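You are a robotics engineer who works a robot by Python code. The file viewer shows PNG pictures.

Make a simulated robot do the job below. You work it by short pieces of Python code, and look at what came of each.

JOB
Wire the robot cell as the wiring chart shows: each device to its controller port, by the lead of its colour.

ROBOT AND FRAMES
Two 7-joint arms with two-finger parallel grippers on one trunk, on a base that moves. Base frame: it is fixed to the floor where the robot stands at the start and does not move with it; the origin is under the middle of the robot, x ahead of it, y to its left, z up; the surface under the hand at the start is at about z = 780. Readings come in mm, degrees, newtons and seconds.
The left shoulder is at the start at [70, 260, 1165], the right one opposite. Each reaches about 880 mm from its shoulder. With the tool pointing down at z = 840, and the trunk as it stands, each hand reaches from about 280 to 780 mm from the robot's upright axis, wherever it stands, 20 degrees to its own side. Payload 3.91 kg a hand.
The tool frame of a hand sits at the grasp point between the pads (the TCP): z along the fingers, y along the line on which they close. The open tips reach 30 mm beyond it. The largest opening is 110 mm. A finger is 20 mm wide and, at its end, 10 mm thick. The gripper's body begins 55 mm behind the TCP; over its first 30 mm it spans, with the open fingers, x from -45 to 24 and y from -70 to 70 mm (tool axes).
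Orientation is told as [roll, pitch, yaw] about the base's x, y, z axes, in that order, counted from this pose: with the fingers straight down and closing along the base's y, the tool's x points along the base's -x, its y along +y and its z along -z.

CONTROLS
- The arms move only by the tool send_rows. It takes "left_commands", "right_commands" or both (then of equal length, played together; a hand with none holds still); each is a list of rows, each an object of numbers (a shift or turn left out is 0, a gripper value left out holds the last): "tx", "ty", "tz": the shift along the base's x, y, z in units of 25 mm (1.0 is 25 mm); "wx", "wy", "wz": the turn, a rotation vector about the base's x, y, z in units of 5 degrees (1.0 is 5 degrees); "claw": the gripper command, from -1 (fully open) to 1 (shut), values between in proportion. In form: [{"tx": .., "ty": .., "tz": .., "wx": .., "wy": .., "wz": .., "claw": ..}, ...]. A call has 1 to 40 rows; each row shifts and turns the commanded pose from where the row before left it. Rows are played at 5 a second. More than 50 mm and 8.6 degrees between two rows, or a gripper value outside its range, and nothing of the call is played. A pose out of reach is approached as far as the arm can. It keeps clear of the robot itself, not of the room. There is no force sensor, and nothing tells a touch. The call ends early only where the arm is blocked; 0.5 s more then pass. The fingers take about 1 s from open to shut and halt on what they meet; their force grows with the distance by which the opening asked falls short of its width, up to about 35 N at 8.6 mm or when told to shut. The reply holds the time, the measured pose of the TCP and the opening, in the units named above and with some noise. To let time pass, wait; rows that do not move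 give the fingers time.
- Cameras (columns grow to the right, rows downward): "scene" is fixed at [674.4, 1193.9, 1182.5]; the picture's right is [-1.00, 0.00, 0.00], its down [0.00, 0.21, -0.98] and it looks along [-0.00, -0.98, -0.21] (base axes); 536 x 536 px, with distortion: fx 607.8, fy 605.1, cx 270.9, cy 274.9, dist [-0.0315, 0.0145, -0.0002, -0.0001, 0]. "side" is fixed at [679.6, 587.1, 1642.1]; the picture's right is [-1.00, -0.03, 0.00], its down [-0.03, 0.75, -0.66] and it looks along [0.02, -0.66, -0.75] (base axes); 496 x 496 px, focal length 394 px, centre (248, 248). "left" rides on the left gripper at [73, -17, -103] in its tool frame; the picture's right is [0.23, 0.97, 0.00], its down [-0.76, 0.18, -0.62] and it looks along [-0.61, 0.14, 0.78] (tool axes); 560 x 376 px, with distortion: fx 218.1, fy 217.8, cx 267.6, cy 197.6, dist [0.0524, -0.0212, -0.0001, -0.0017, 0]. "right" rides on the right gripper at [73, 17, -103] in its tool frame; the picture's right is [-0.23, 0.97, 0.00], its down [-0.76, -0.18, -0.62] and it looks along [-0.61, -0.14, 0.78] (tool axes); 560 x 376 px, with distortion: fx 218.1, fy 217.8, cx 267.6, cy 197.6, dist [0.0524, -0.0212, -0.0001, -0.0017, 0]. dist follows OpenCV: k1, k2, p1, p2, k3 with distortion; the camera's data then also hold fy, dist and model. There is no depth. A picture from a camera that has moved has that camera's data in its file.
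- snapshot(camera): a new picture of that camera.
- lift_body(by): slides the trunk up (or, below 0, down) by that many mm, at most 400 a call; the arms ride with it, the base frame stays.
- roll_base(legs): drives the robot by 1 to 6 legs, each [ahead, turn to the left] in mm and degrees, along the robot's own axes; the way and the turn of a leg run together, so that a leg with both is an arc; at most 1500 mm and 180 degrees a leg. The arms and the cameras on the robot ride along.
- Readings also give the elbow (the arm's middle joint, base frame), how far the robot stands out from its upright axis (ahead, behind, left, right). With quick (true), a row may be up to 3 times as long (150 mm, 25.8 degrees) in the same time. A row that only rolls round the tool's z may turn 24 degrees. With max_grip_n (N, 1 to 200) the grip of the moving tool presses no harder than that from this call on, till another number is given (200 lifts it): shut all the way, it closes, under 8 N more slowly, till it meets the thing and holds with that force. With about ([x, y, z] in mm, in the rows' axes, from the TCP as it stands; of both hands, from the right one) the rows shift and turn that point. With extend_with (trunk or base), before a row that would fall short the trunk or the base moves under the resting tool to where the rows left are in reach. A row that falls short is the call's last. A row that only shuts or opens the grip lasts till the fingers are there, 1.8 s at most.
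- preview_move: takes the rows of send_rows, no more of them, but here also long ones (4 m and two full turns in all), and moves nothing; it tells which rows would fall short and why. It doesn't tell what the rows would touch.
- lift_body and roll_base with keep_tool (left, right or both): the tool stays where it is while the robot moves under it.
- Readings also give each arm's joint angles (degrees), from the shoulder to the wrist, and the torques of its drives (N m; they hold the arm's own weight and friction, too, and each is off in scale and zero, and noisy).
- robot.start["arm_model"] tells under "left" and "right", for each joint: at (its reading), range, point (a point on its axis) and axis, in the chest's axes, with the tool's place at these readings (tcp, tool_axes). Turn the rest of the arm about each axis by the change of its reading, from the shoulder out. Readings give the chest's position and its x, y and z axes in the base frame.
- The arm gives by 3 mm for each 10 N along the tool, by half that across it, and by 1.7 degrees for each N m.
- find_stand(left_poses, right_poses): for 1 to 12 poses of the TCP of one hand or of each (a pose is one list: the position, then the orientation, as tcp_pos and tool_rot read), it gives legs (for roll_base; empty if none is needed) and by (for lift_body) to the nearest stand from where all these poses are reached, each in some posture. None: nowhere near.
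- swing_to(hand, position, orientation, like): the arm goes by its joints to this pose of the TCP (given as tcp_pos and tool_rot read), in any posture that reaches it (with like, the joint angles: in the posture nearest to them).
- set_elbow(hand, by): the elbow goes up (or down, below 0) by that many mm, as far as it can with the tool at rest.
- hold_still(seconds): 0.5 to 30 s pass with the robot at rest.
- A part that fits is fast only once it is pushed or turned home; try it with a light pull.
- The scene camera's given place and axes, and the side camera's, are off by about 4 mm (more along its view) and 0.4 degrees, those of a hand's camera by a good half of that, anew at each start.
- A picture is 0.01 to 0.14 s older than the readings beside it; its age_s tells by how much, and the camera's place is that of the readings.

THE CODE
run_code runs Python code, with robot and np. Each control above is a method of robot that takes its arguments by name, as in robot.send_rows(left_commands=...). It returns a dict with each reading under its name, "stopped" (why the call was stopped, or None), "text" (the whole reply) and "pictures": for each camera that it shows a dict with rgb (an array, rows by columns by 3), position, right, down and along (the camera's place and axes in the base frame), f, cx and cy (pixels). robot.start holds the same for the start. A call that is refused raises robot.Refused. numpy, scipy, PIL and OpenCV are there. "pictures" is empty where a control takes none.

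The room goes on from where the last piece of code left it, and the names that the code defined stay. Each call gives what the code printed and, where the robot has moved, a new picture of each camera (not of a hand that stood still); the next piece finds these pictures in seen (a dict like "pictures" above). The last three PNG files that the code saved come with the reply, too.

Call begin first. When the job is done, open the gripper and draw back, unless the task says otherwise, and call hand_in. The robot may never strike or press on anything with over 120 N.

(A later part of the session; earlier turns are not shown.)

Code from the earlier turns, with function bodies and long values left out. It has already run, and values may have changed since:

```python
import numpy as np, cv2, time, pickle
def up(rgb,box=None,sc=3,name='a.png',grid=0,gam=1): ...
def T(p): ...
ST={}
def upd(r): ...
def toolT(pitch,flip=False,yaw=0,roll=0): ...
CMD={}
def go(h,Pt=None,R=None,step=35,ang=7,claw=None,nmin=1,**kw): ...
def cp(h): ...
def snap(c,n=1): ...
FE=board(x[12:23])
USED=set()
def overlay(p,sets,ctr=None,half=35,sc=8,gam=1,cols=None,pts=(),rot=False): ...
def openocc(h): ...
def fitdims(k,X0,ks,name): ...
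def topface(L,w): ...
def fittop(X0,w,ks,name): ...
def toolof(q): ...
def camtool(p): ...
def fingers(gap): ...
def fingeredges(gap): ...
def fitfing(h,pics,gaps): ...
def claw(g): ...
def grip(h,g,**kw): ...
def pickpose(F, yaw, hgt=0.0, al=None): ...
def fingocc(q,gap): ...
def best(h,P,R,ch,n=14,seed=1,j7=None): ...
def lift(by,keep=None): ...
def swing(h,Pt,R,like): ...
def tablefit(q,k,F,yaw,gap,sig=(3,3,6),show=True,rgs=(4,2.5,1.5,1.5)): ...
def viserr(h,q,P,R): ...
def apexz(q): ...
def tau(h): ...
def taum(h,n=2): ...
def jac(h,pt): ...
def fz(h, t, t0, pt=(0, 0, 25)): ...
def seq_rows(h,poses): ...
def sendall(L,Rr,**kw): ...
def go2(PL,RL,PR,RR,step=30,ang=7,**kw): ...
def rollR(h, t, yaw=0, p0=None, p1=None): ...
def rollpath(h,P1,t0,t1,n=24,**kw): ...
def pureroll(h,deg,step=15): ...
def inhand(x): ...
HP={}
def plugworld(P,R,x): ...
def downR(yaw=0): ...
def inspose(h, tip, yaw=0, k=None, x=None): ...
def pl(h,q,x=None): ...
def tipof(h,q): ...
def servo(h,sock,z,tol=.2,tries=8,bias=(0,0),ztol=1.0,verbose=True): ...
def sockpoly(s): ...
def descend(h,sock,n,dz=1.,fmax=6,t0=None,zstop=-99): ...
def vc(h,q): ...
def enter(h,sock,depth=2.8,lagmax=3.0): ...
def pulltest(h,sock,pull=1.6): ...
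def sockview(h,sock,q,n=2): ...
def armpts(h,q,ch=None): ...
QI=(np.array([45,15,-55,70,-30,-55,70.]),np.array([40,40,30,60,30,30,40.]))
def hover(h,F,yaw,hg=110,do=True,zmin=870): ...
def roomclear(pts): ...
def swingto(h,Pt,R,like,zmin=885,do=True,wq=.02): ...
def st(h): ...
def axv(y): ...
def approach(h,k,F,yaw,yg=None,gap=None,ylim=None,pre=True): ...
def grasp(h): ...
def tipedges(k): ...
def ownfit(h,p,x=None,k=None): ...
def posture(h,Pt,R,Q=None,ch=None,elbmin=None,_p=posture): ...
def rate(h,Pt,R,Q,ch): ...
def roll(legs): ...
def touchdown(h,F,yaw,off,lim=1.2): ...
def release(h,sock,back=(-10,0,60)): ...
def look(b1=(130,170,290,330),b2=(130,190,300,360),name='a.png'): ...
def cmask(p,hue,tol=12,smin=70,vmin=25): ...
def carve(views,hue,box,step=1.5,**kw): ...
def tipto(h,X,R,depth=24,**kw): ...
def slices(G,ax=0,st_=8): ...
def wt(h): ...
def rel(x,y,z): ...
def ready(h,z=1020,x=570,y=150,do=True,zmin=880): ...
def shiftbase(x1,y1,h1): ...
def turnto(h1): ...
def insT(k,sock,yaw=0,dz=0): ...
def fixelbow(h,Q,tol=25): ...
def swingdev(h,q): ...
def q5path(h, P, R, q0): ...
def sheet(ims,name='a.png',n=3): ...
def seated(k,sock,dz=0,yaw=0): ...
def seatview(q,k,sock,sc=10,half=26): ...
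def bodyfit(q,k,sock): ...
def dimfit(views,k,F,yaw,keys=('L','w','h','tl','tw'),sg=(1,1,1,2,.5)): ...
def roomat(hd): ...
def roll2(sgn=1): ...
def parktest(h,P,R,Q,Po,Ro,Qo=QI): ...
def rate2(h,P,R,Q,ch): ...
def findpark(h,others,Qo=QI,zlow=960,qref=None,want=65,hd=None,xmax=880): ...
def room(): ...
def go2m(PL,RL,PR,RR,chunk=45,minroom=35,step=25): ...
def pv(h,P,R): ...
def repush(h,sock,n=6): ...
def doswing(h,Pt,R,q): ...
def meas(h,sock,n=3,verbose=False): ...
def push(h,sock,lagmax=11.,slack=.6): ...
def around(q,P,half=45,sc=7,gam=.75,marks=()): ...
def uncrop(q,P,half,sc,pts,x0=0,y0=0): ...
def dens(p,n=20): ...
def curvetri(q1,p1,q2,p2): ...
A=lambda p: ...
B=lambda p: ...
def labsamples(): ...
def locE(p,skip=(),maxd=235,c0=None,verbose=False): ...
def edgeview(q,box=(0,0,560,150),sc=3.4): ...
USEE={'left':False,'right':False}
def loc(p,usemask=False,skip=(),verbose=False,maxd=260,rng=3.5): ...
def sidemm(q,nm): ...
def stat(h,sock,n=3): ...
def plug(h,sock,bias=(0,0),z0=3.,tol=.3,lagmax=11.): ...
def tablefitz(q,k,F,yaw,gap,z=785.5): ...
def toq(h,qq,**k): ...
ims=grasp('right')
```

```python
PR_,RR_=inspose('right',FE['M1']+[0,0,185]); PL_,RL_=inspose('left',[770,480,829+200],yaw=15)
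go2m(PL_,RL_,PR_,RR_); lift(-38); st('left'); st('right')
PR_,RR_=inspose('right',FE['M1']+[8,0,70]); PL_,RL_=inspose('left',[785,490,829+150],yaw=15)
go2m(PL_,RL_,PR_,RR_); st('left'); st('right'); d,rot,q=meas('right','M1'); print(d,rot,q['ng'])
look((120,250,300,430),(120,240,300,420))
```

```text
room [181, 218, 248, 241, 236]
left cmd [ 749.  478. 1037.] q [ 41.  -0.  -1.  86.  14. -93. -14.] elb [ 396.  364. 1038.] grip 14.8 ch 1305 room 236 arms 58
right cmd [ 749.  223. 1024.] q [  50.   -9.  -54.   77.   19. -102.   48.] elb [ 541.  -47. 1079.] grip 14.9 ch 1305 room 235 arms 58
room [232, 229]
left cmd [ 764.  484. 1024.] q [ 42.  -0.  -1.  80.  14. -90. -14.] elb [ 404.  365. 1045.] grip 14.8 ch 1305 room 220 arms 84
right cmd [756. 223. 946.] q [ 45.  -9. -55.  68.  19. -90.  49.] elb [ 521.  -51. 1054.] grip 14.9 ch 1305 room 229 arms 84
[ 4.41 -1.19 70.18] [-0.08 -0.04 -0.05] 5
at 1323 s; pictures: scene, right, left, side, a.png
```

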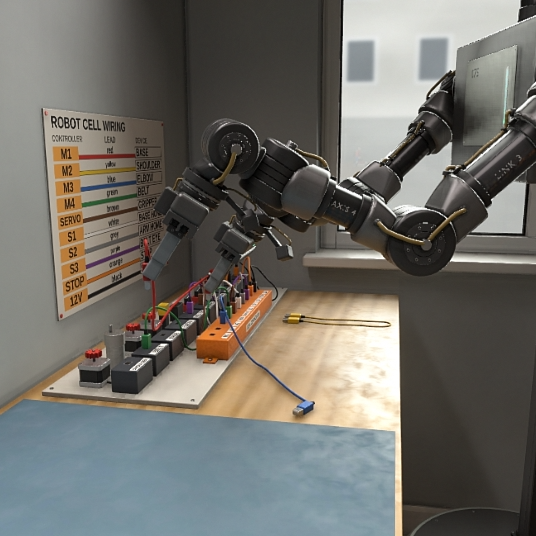

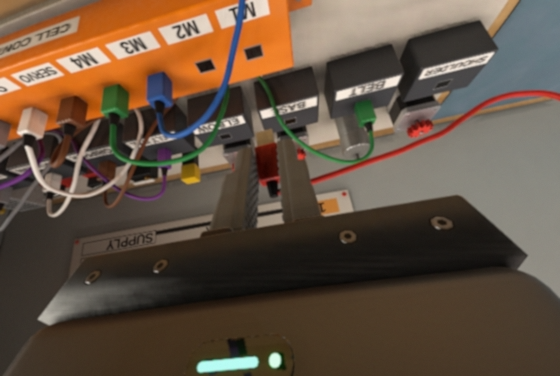

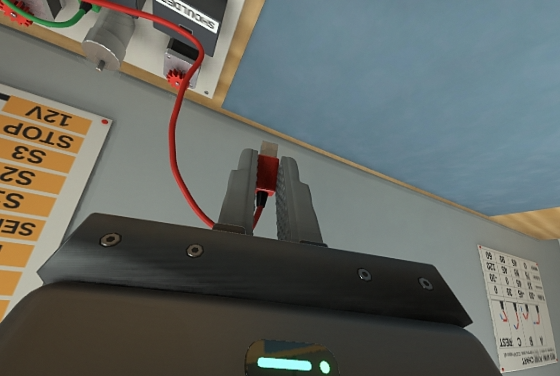

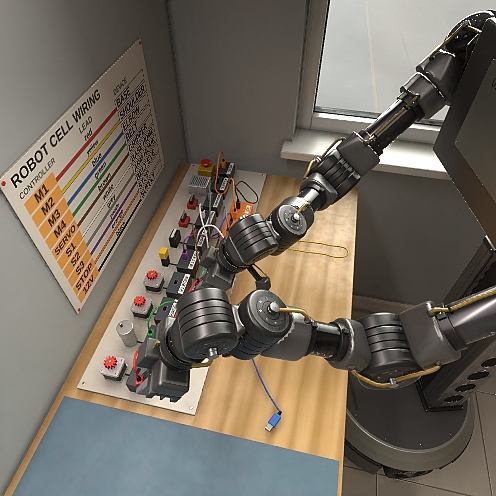

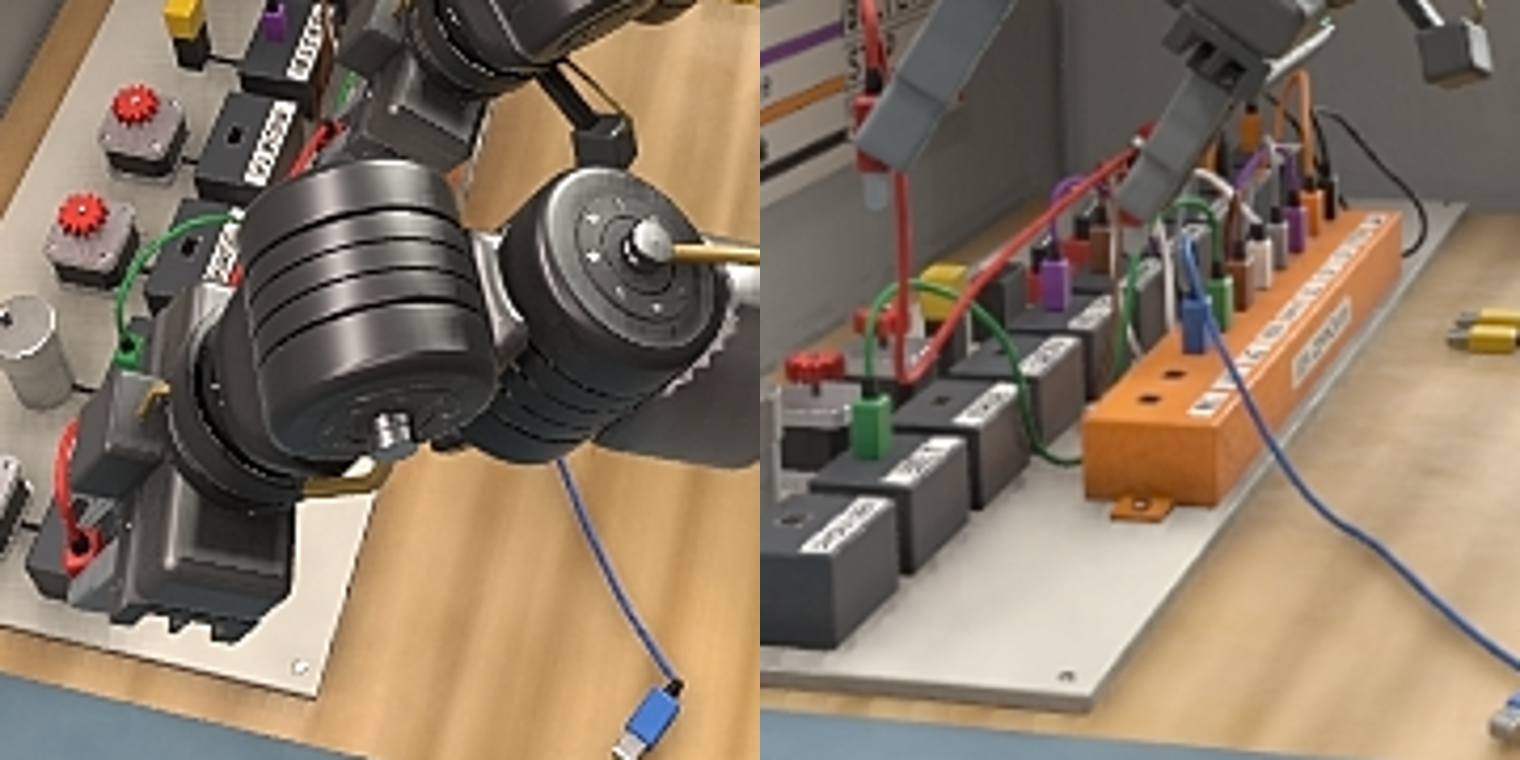

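```python
d,q=servo('right','M1',26,tol=1,ztol=3,tries=3,bias=(3,0))
x,r,im=ownfit('right',q); print(x,r,HP['right']['x']); sheet([im,sockview('right','M1',q)],'b.png')
look((120,250,300,430),(120,240,300,420))
```

```text
servo [ 4.41 -1.19 70.19] [-0.07 -0.04 -0.05] 5
 servo [ 2.75  0.37 26.59] [-0.13 -0.1  -0.07] 5
[15.27  3.35 -0.22  0.    0.    0.  ] [-0.78  0.54  0.72 -0.61] [15.27  3.35  0.2   0.    0.    0.  ]
at 1325 s; pictures: scene, right, side, b.png, a.png
```

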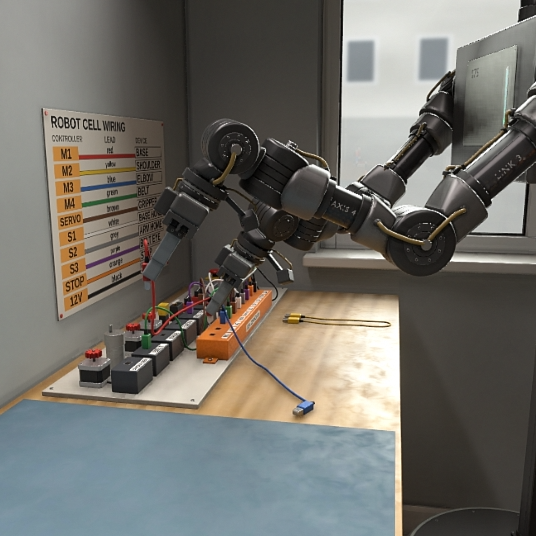

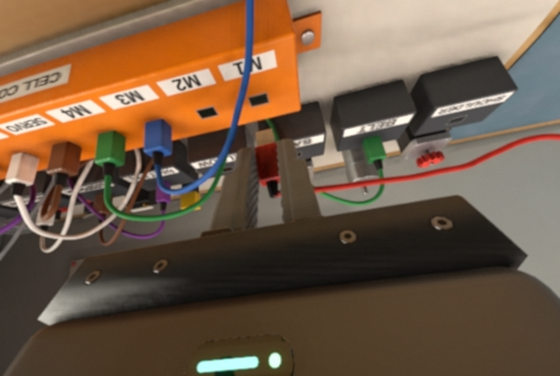

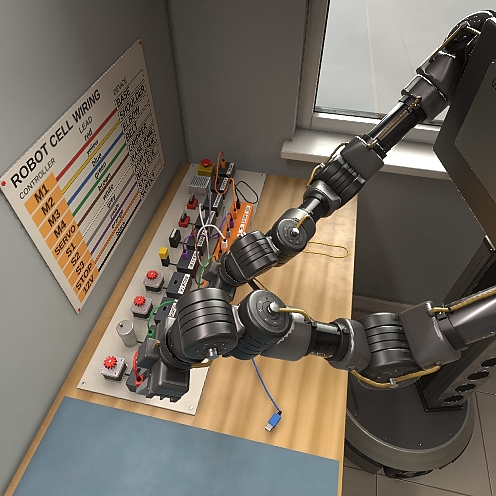

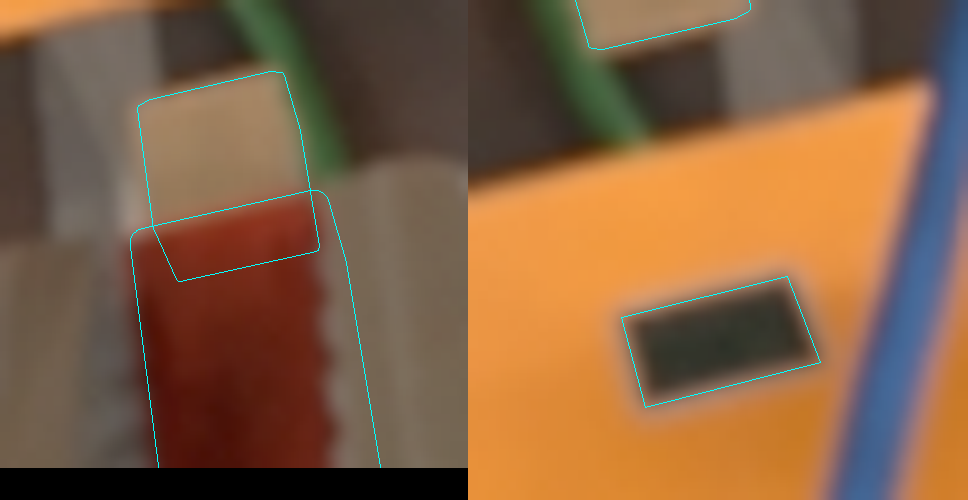

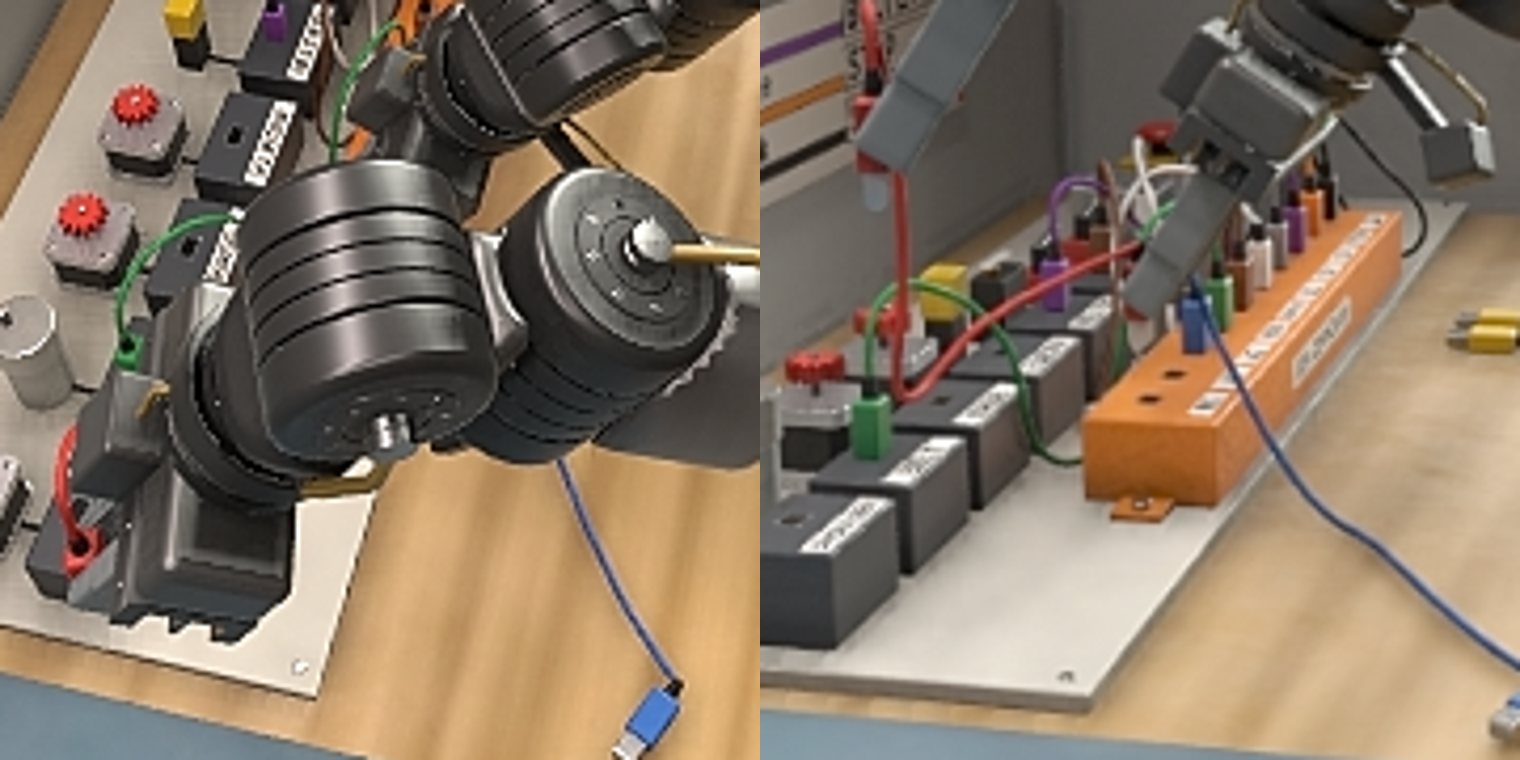

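```python
HP['right']['x'][2]=.1
d0=meas('right','M1')[0]; USEE['right']=True; d1,_,q=meas('right','M1'); print(d0,d1,q['ng'])
ok=plug('right','M1'); st('right')
```

```text
[ 2.77  0.47 26.57] [ 2.68  0.55 26.65] 6
 servo [ 0.46 -0.45 10.68] [-0.08 -0.03 -0.02] 6
 servo [0.83 0.75 2.11] [-0.11  0.04 -0.03] 6
 servo [-0.26 -0.46  3.48] [-0.07 -0.01 -0.02] 6
 servo [-0.27  0.33  3.  ] [-0.11 -0.03 -0.04] 6
 servo [ 0.06 -0.24  2.88] [-0.06 -0.    0.  ] 6
 enter (0.4 -0.3 1.5|-0.4) (-0.6 -0.2 0.4|-0.5) (-0.6 -0.2 0.2|0.4) (-0.3 -0.2 -0.8|0.4) (-0.3 -0.2 -1.1|1.0) (-0.2 -0.0 -2.2|0.9) (-0.3 0.1 -2.9|1.1)
 push (-0.2 0.1 -3.1|2.5 n6) (-0.2 0.2 -5.7|1.4 n6) (-0.2 0.3 -6.1|2.4 n6) (-0.2 0.3 -6.7|3.4 n6) (-0.2 0.3 -6.7|4.9 n7) (-0.2 0.3 -7.5|5.6 n5) (-0.2 0.4 -7.6|6.9 n6) (-0.1 0.4 -11.5|4.6 n7) (0.1 0.2 -12.0|5.5 n4) (-0.1 0.3 -12.0|7.0 n5)
 pull: depth 12.02 12.03 11.98  force 1.1 [ -0.12   0.29 -11.98]
M1 seated 14.9
right cmd [751. 224. 862.] q [ 40. -11. -55.  57.  19. -77.  51.] elb [ 496.  -43. 1038.] grip 14.9 ch 1305 room 233 arms 117
at 1337 s; pictures: scene, right, side, a.png
```

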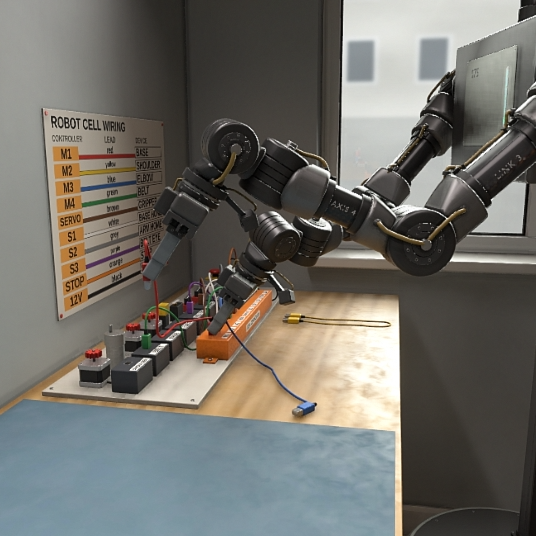

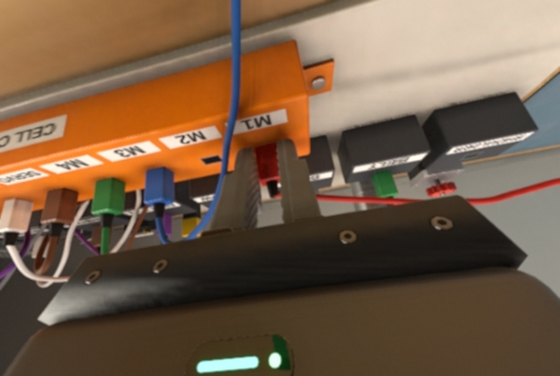

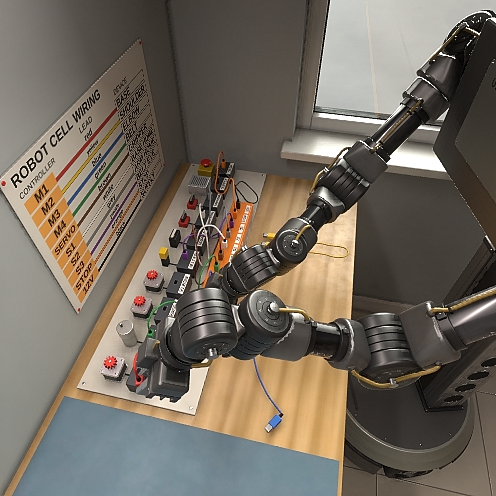

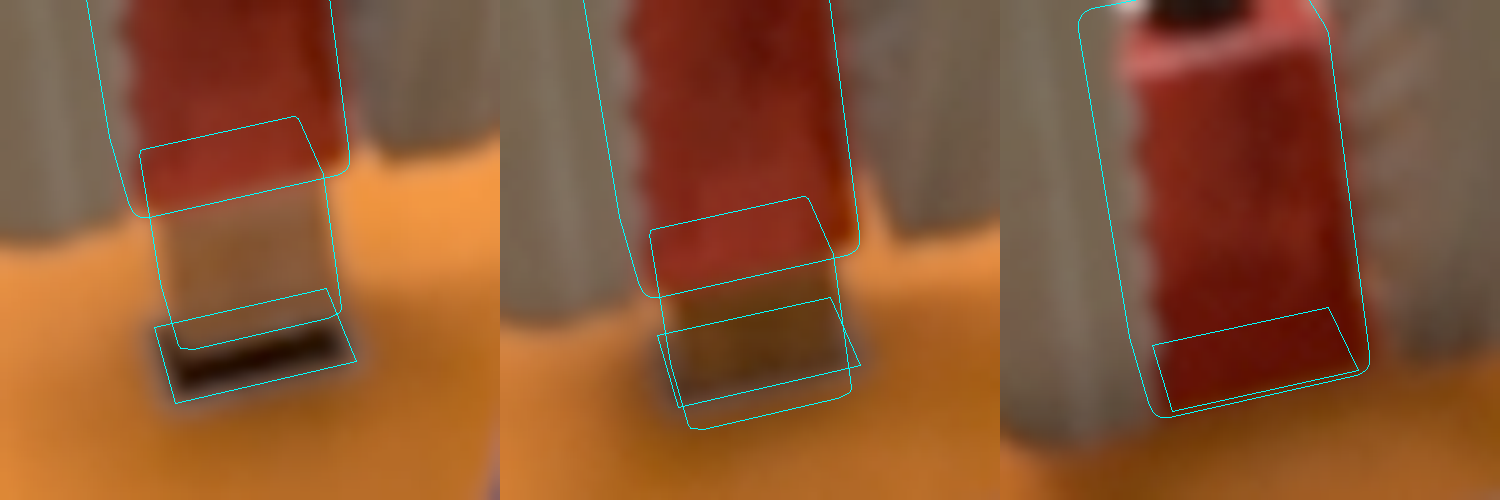

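```python
grip('right',24); USED.add('M1'); zt=T(CMD['right'][1][:,2]); go('right',cp('right')-zt*28,step=8); p1=snap('right',2)
go('right',cp('right')+[-10,0,35],step=10); q=loc(snap('right',3)); USEE['right']=False
sheet([np.array(up(p['rgb'],(100,20,460,240),2.6,None,gam=.75)) for p in (p1,q)]+[seatview(q,'M','M1'),seatview(q,'M','M3')],n=2,name='b.png')
look((120,250,300,430),(120,240,300,420))
```

```text
at 1340 s; pictures: scene, right, side, b.png, a.png
```

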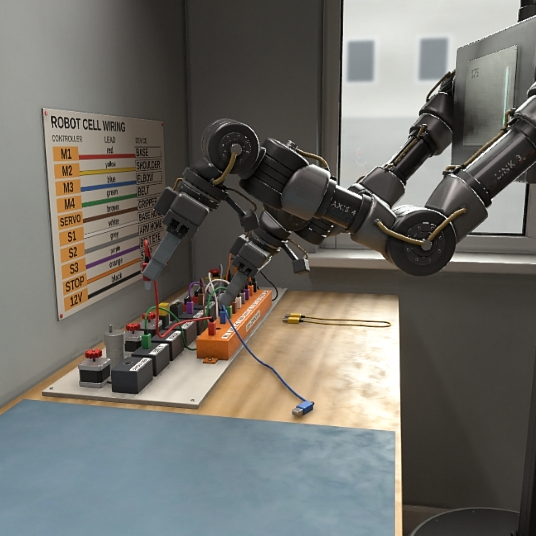

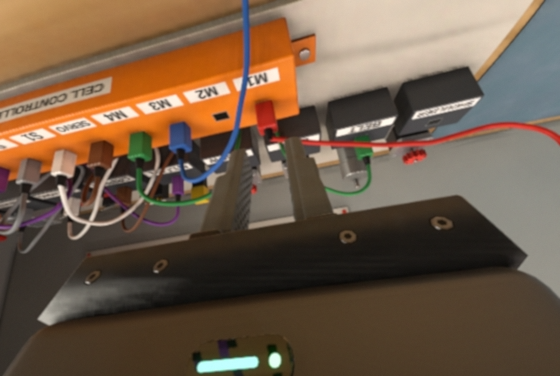

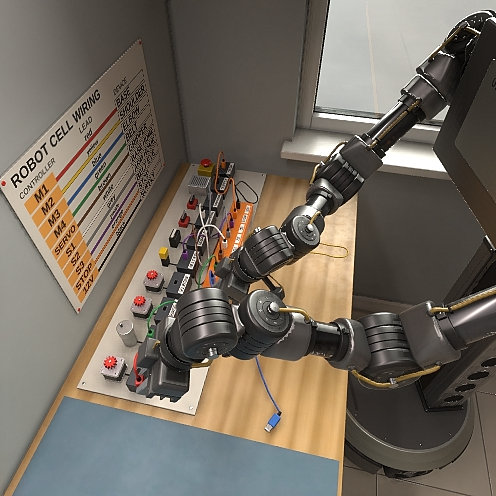

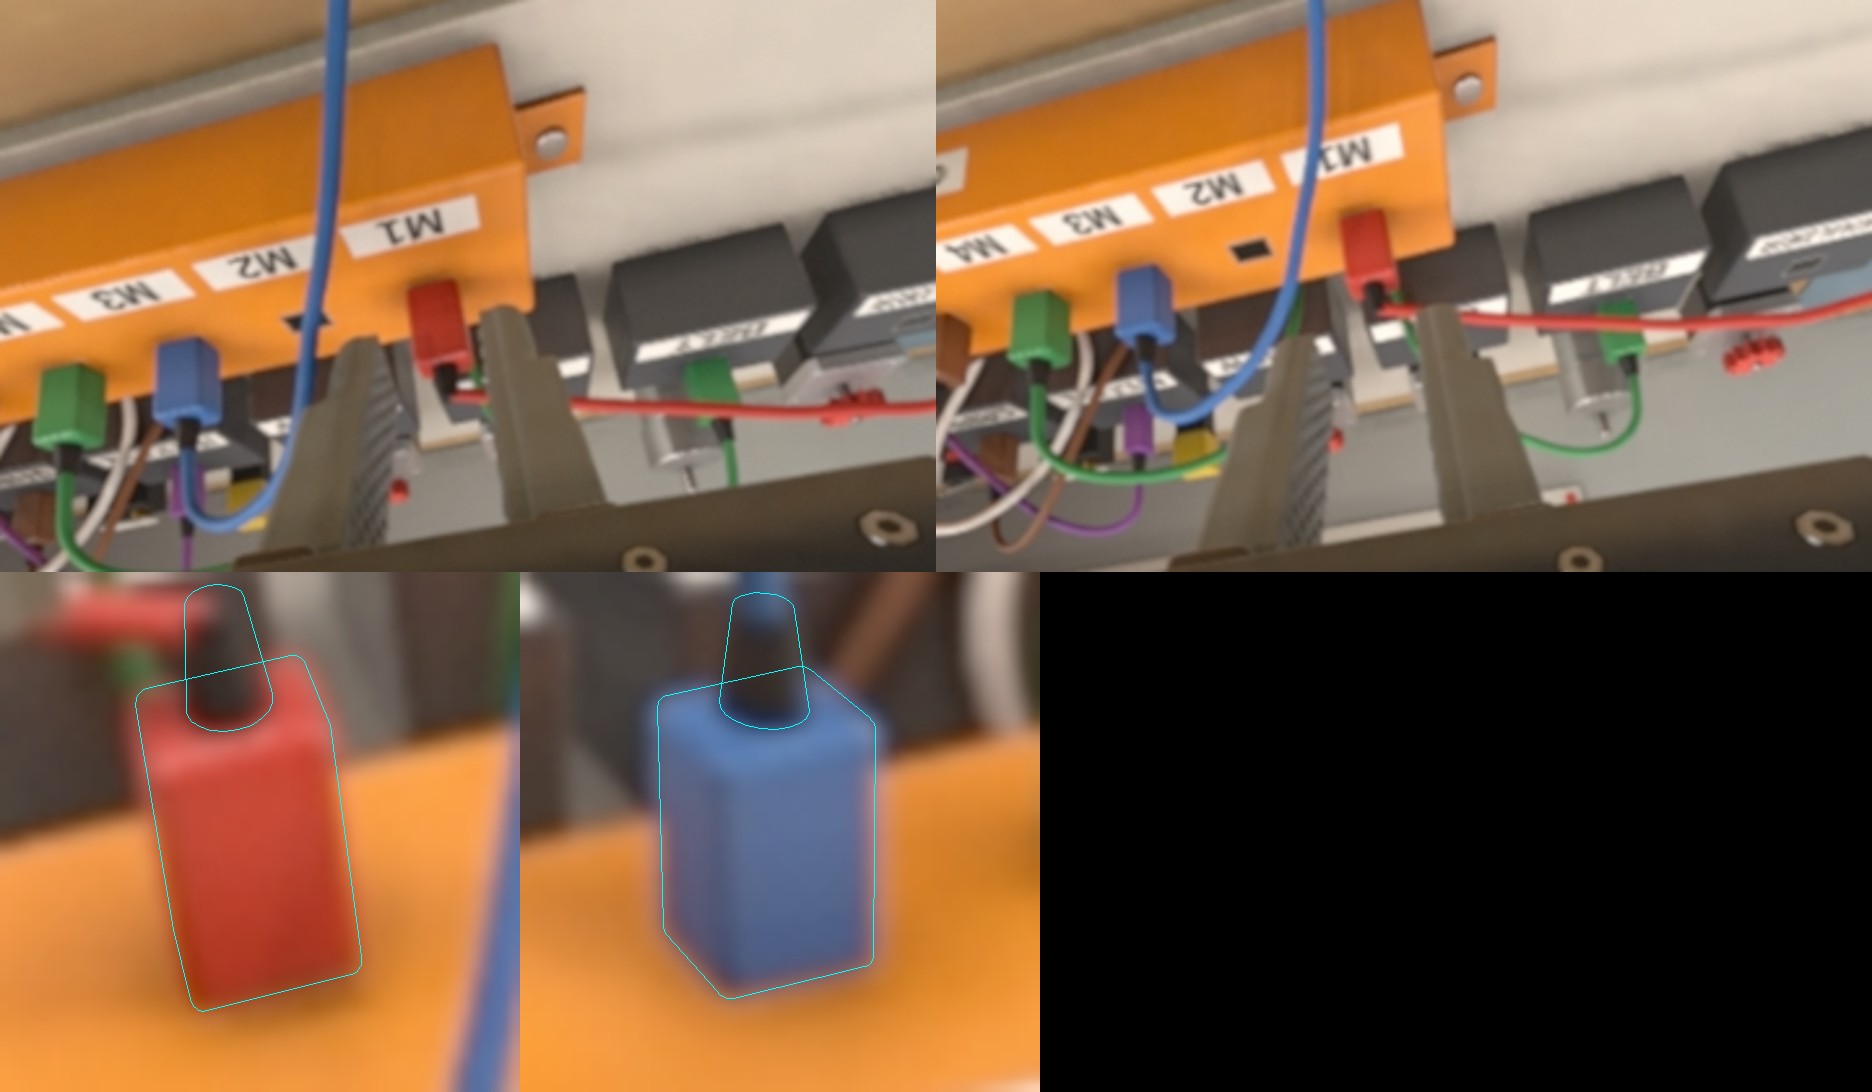

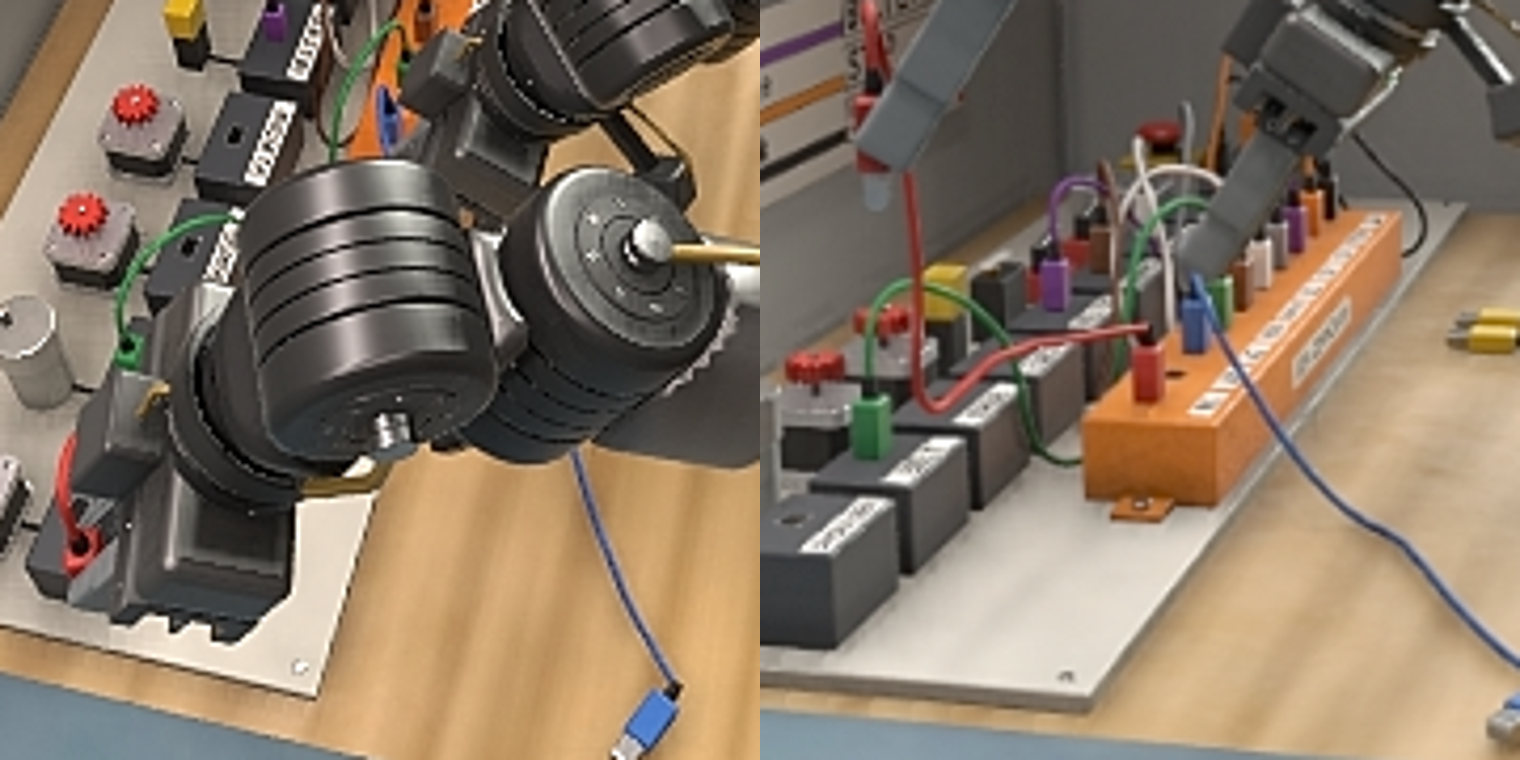

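```python
go('right',cp('right')+[-10,-15,85],step=15)
pk=findpark('right',[inspose('left',FE['BASE']+[0,0,z]) for z in (-12,60,130)],QI)
swingto('right',*pk); st('right')
P,R=inspose('left',[810,400,829+140],yaw=5); go('left',P,R,step=15); st('left')
look((100,250,280,430),(90,240,270,420))
```

```text
park [  67.   -3.  -50.   95.   25. -100.   50.] [ 190.   65. 1197.  825.] [ 785.  215. 1293.]
swing right [  67.   -3.  -50.   95.   25. -100.   50.] ikerr 0.0 low 966 overboard 966 gap 81 room 190
right cmd [ 785.  215. 1293.] q [  67.   -3.  -50.   95.   24. -100.   50.] elb [ 611.  -67. 1178.] grip 23.8 ch 1305 room 190 arms 180
right cmd [ 785.  215. 1293.] q [  67.   -3.  -50.   95.   24. -100.   50.] elb [ 611.  -67. 1178.] grip 23.8 ch 1305 room 190 arms 180
left cmd [ 789.  398. 1014.] q [ 42.  -7.  -4.  78.  11. -88. -15.] elb [ 412.  322. 1044.] grip 14.8 ch 1304 room 195 arms 131
at 1346 s; pictures: scene, right, left, side, a.png
```

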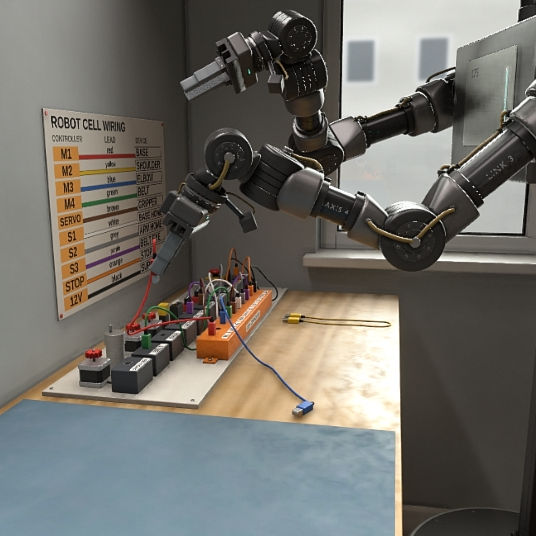

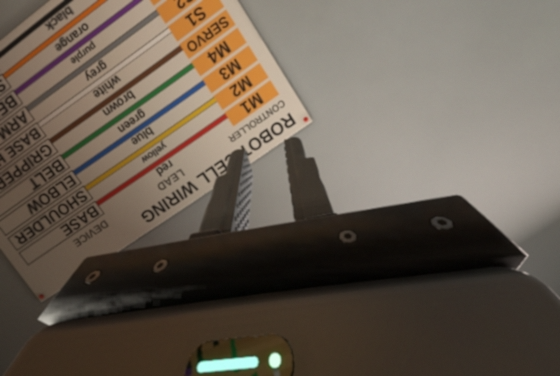

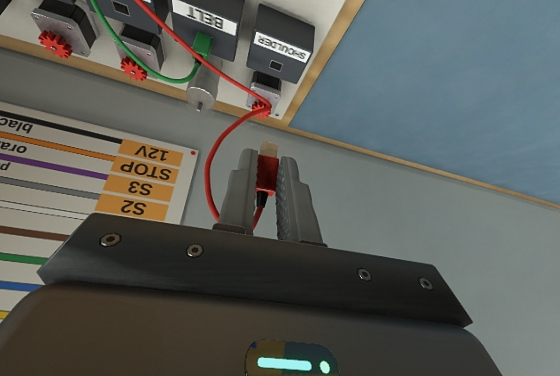

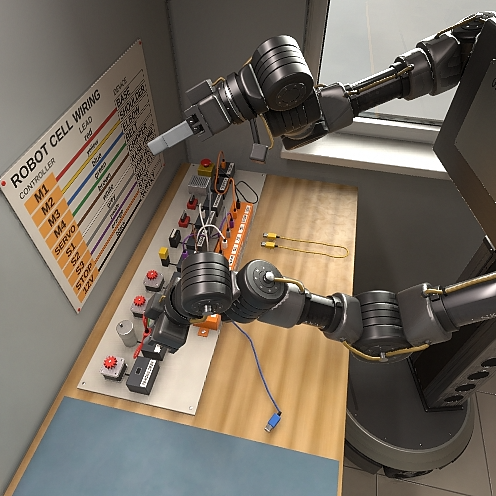

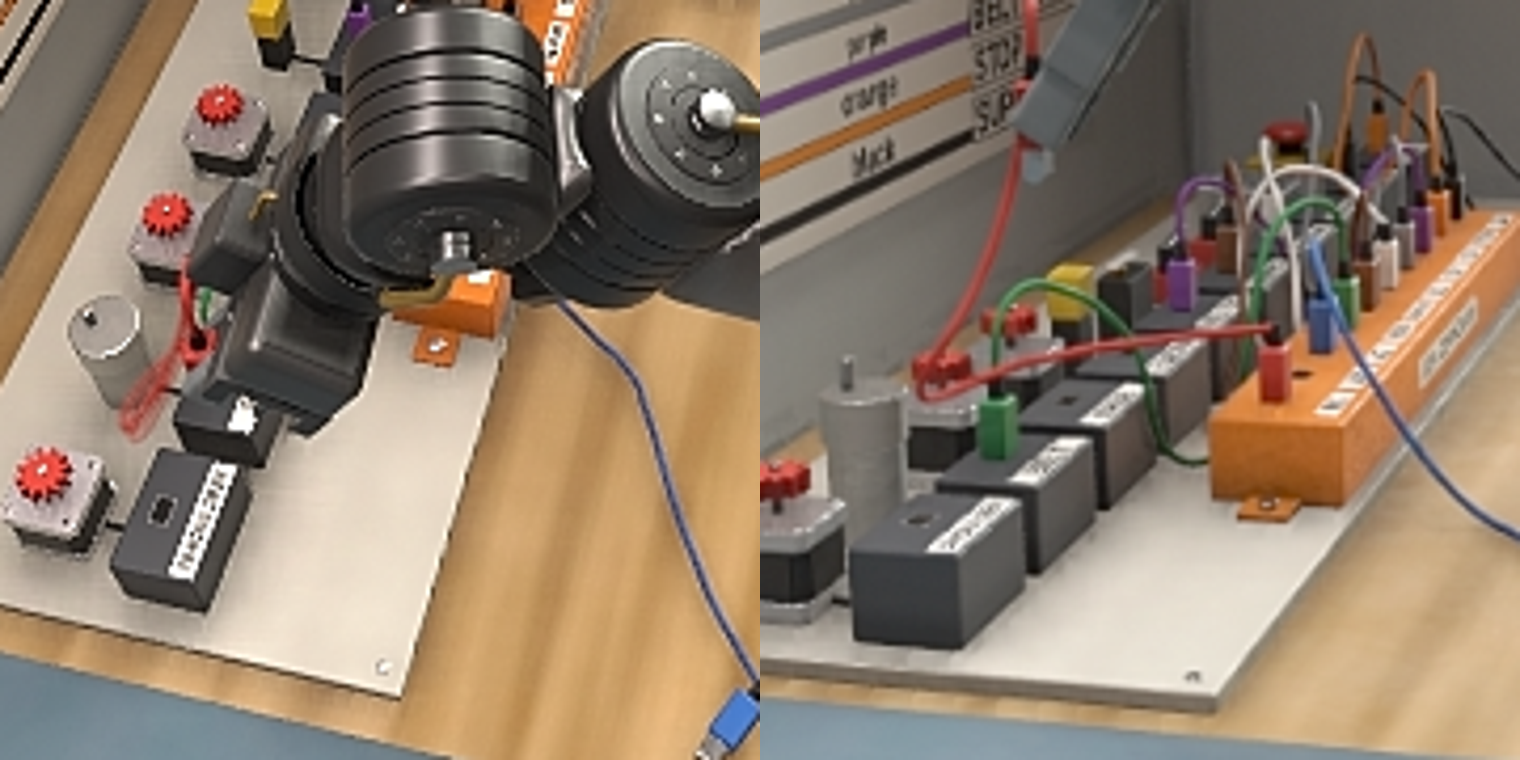

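```python
for tp in ([750,400,829+130],[745,395,829+85],[750,385,829+55]):
    P,R=inspose('left',tp,yaw=5); go('left',P,R,step=10)
upd(robot.hold_still(seconds=.6)); st('left')
look((100,250,280,430),(90,240,270,420))
```

```text
left cmd [729. 383. 929.] q [ 28.  -7.  -4.  88.  10. -83. -16.] elb [343. 303. 986.] grip 14.8 ch 1304 room 254 arms 175
at 1351 s; pictures: scene, left, side, a.png
```

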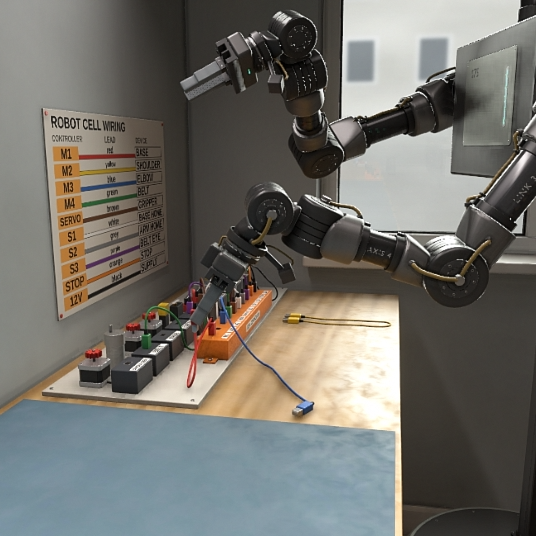

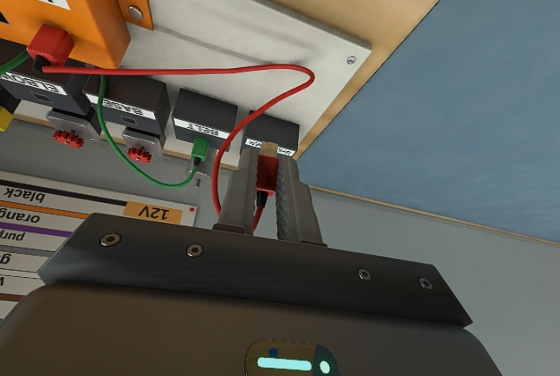

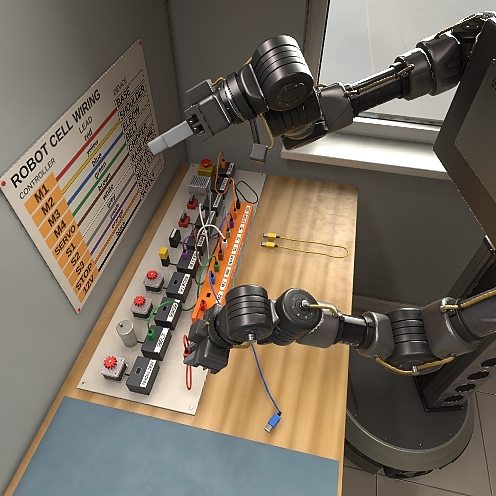

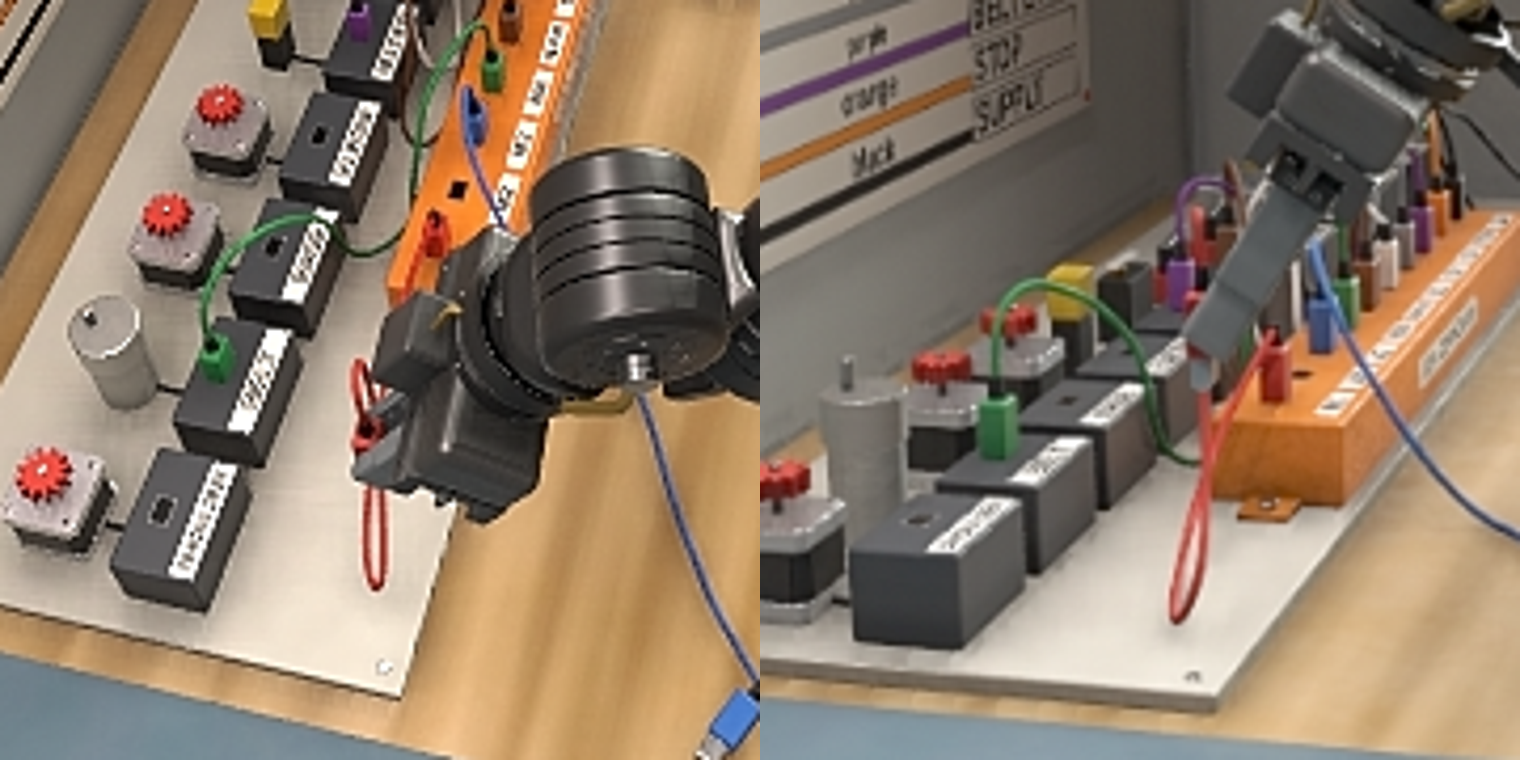

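```python
for tp in ([775,350,829+60],[800,300,829+75]):
    P,R=inspose('left',tp,yaw=2); go('left',P,R,step=8)
upd(robot.hold_still(seconds=.6)); st('left')
look((100,250,280,430),(90,240,270,420))
```

```text
left cmd [779. 299. 949.] q [ 34. -10. -15.  78.  14. -81. -10.] elb [ 382.  286. 1014.] grip 14.8 ch 1304 room 205 arms 114
at 1355 s; pictures: scene, left, side, a.png
```

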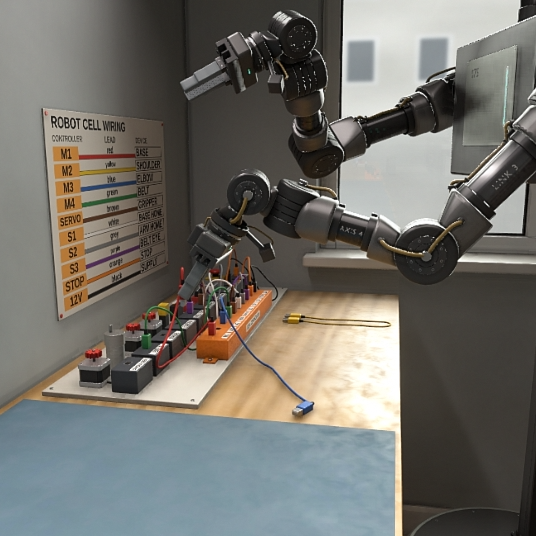

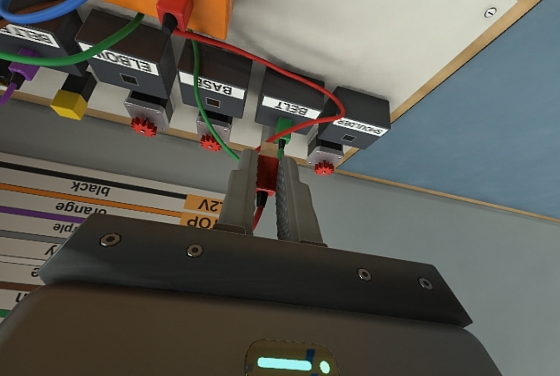

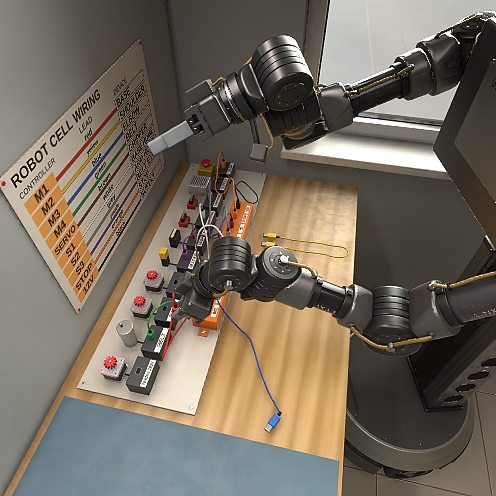

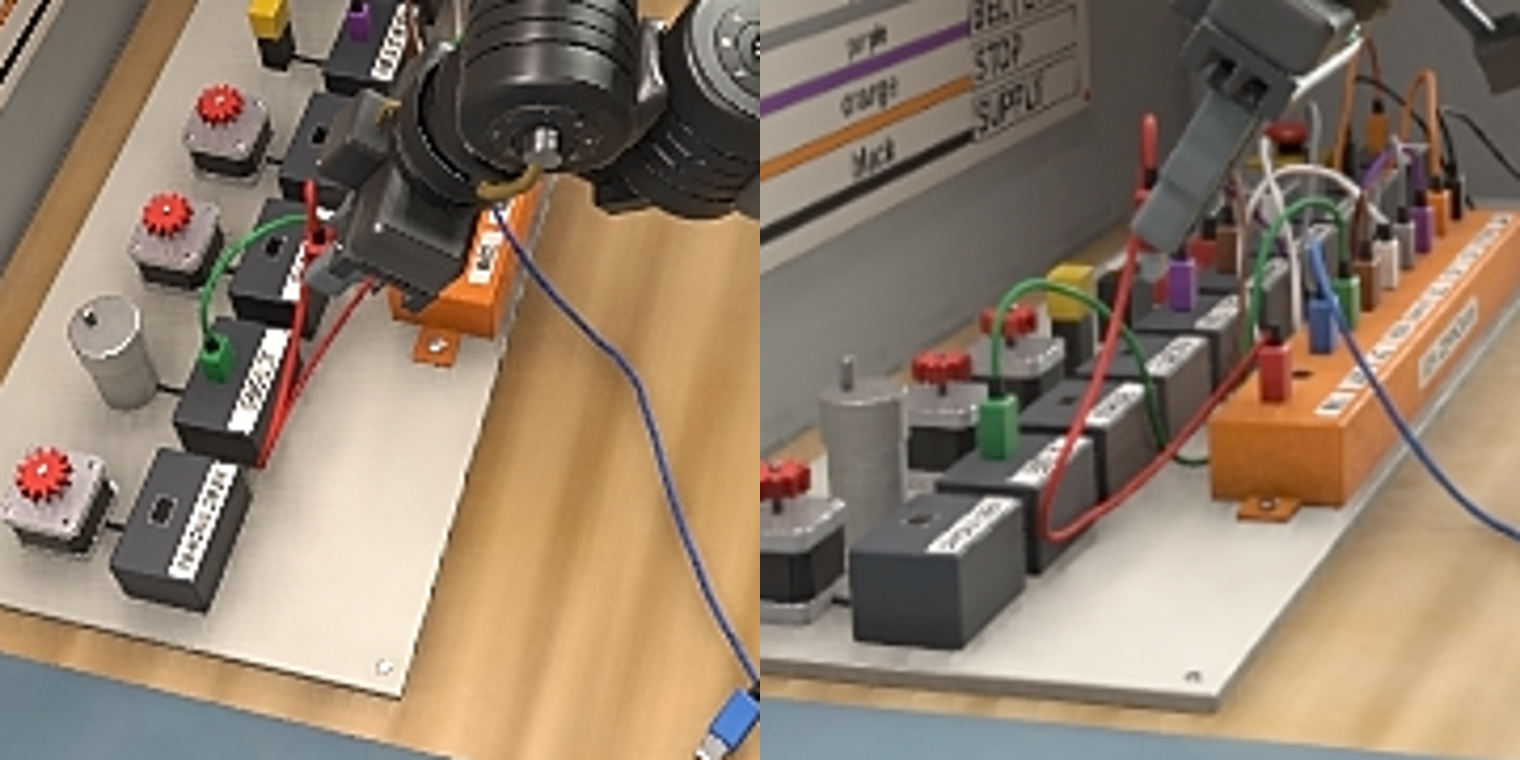

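```python
for tp in ([812,255,829+78],[835,238,829+72],[858,238,829+62]):
    P,R=inspose('left',tp,yaw=0); go('left',P,R,step=8)
upd(robot.hold_still(seconds=.6)); st('left')
q=loc(snap('left',3)); sheet([np.array(up(q['rgb'],(130,20,430,240),5,None,gam=.8))],'b.png')
look((100,250,280,430),(90,240,270,420))
```

```text
left cmd [837. 238. 936.] q [ 43. -16. -17.  57.  11. -70.  -4.] elb [ 426.  259. 1060.] grip 14.8 ch 1304 room 148 arms 122
at 1360 s; pictures: scene, left, side, b.png, a.png
```

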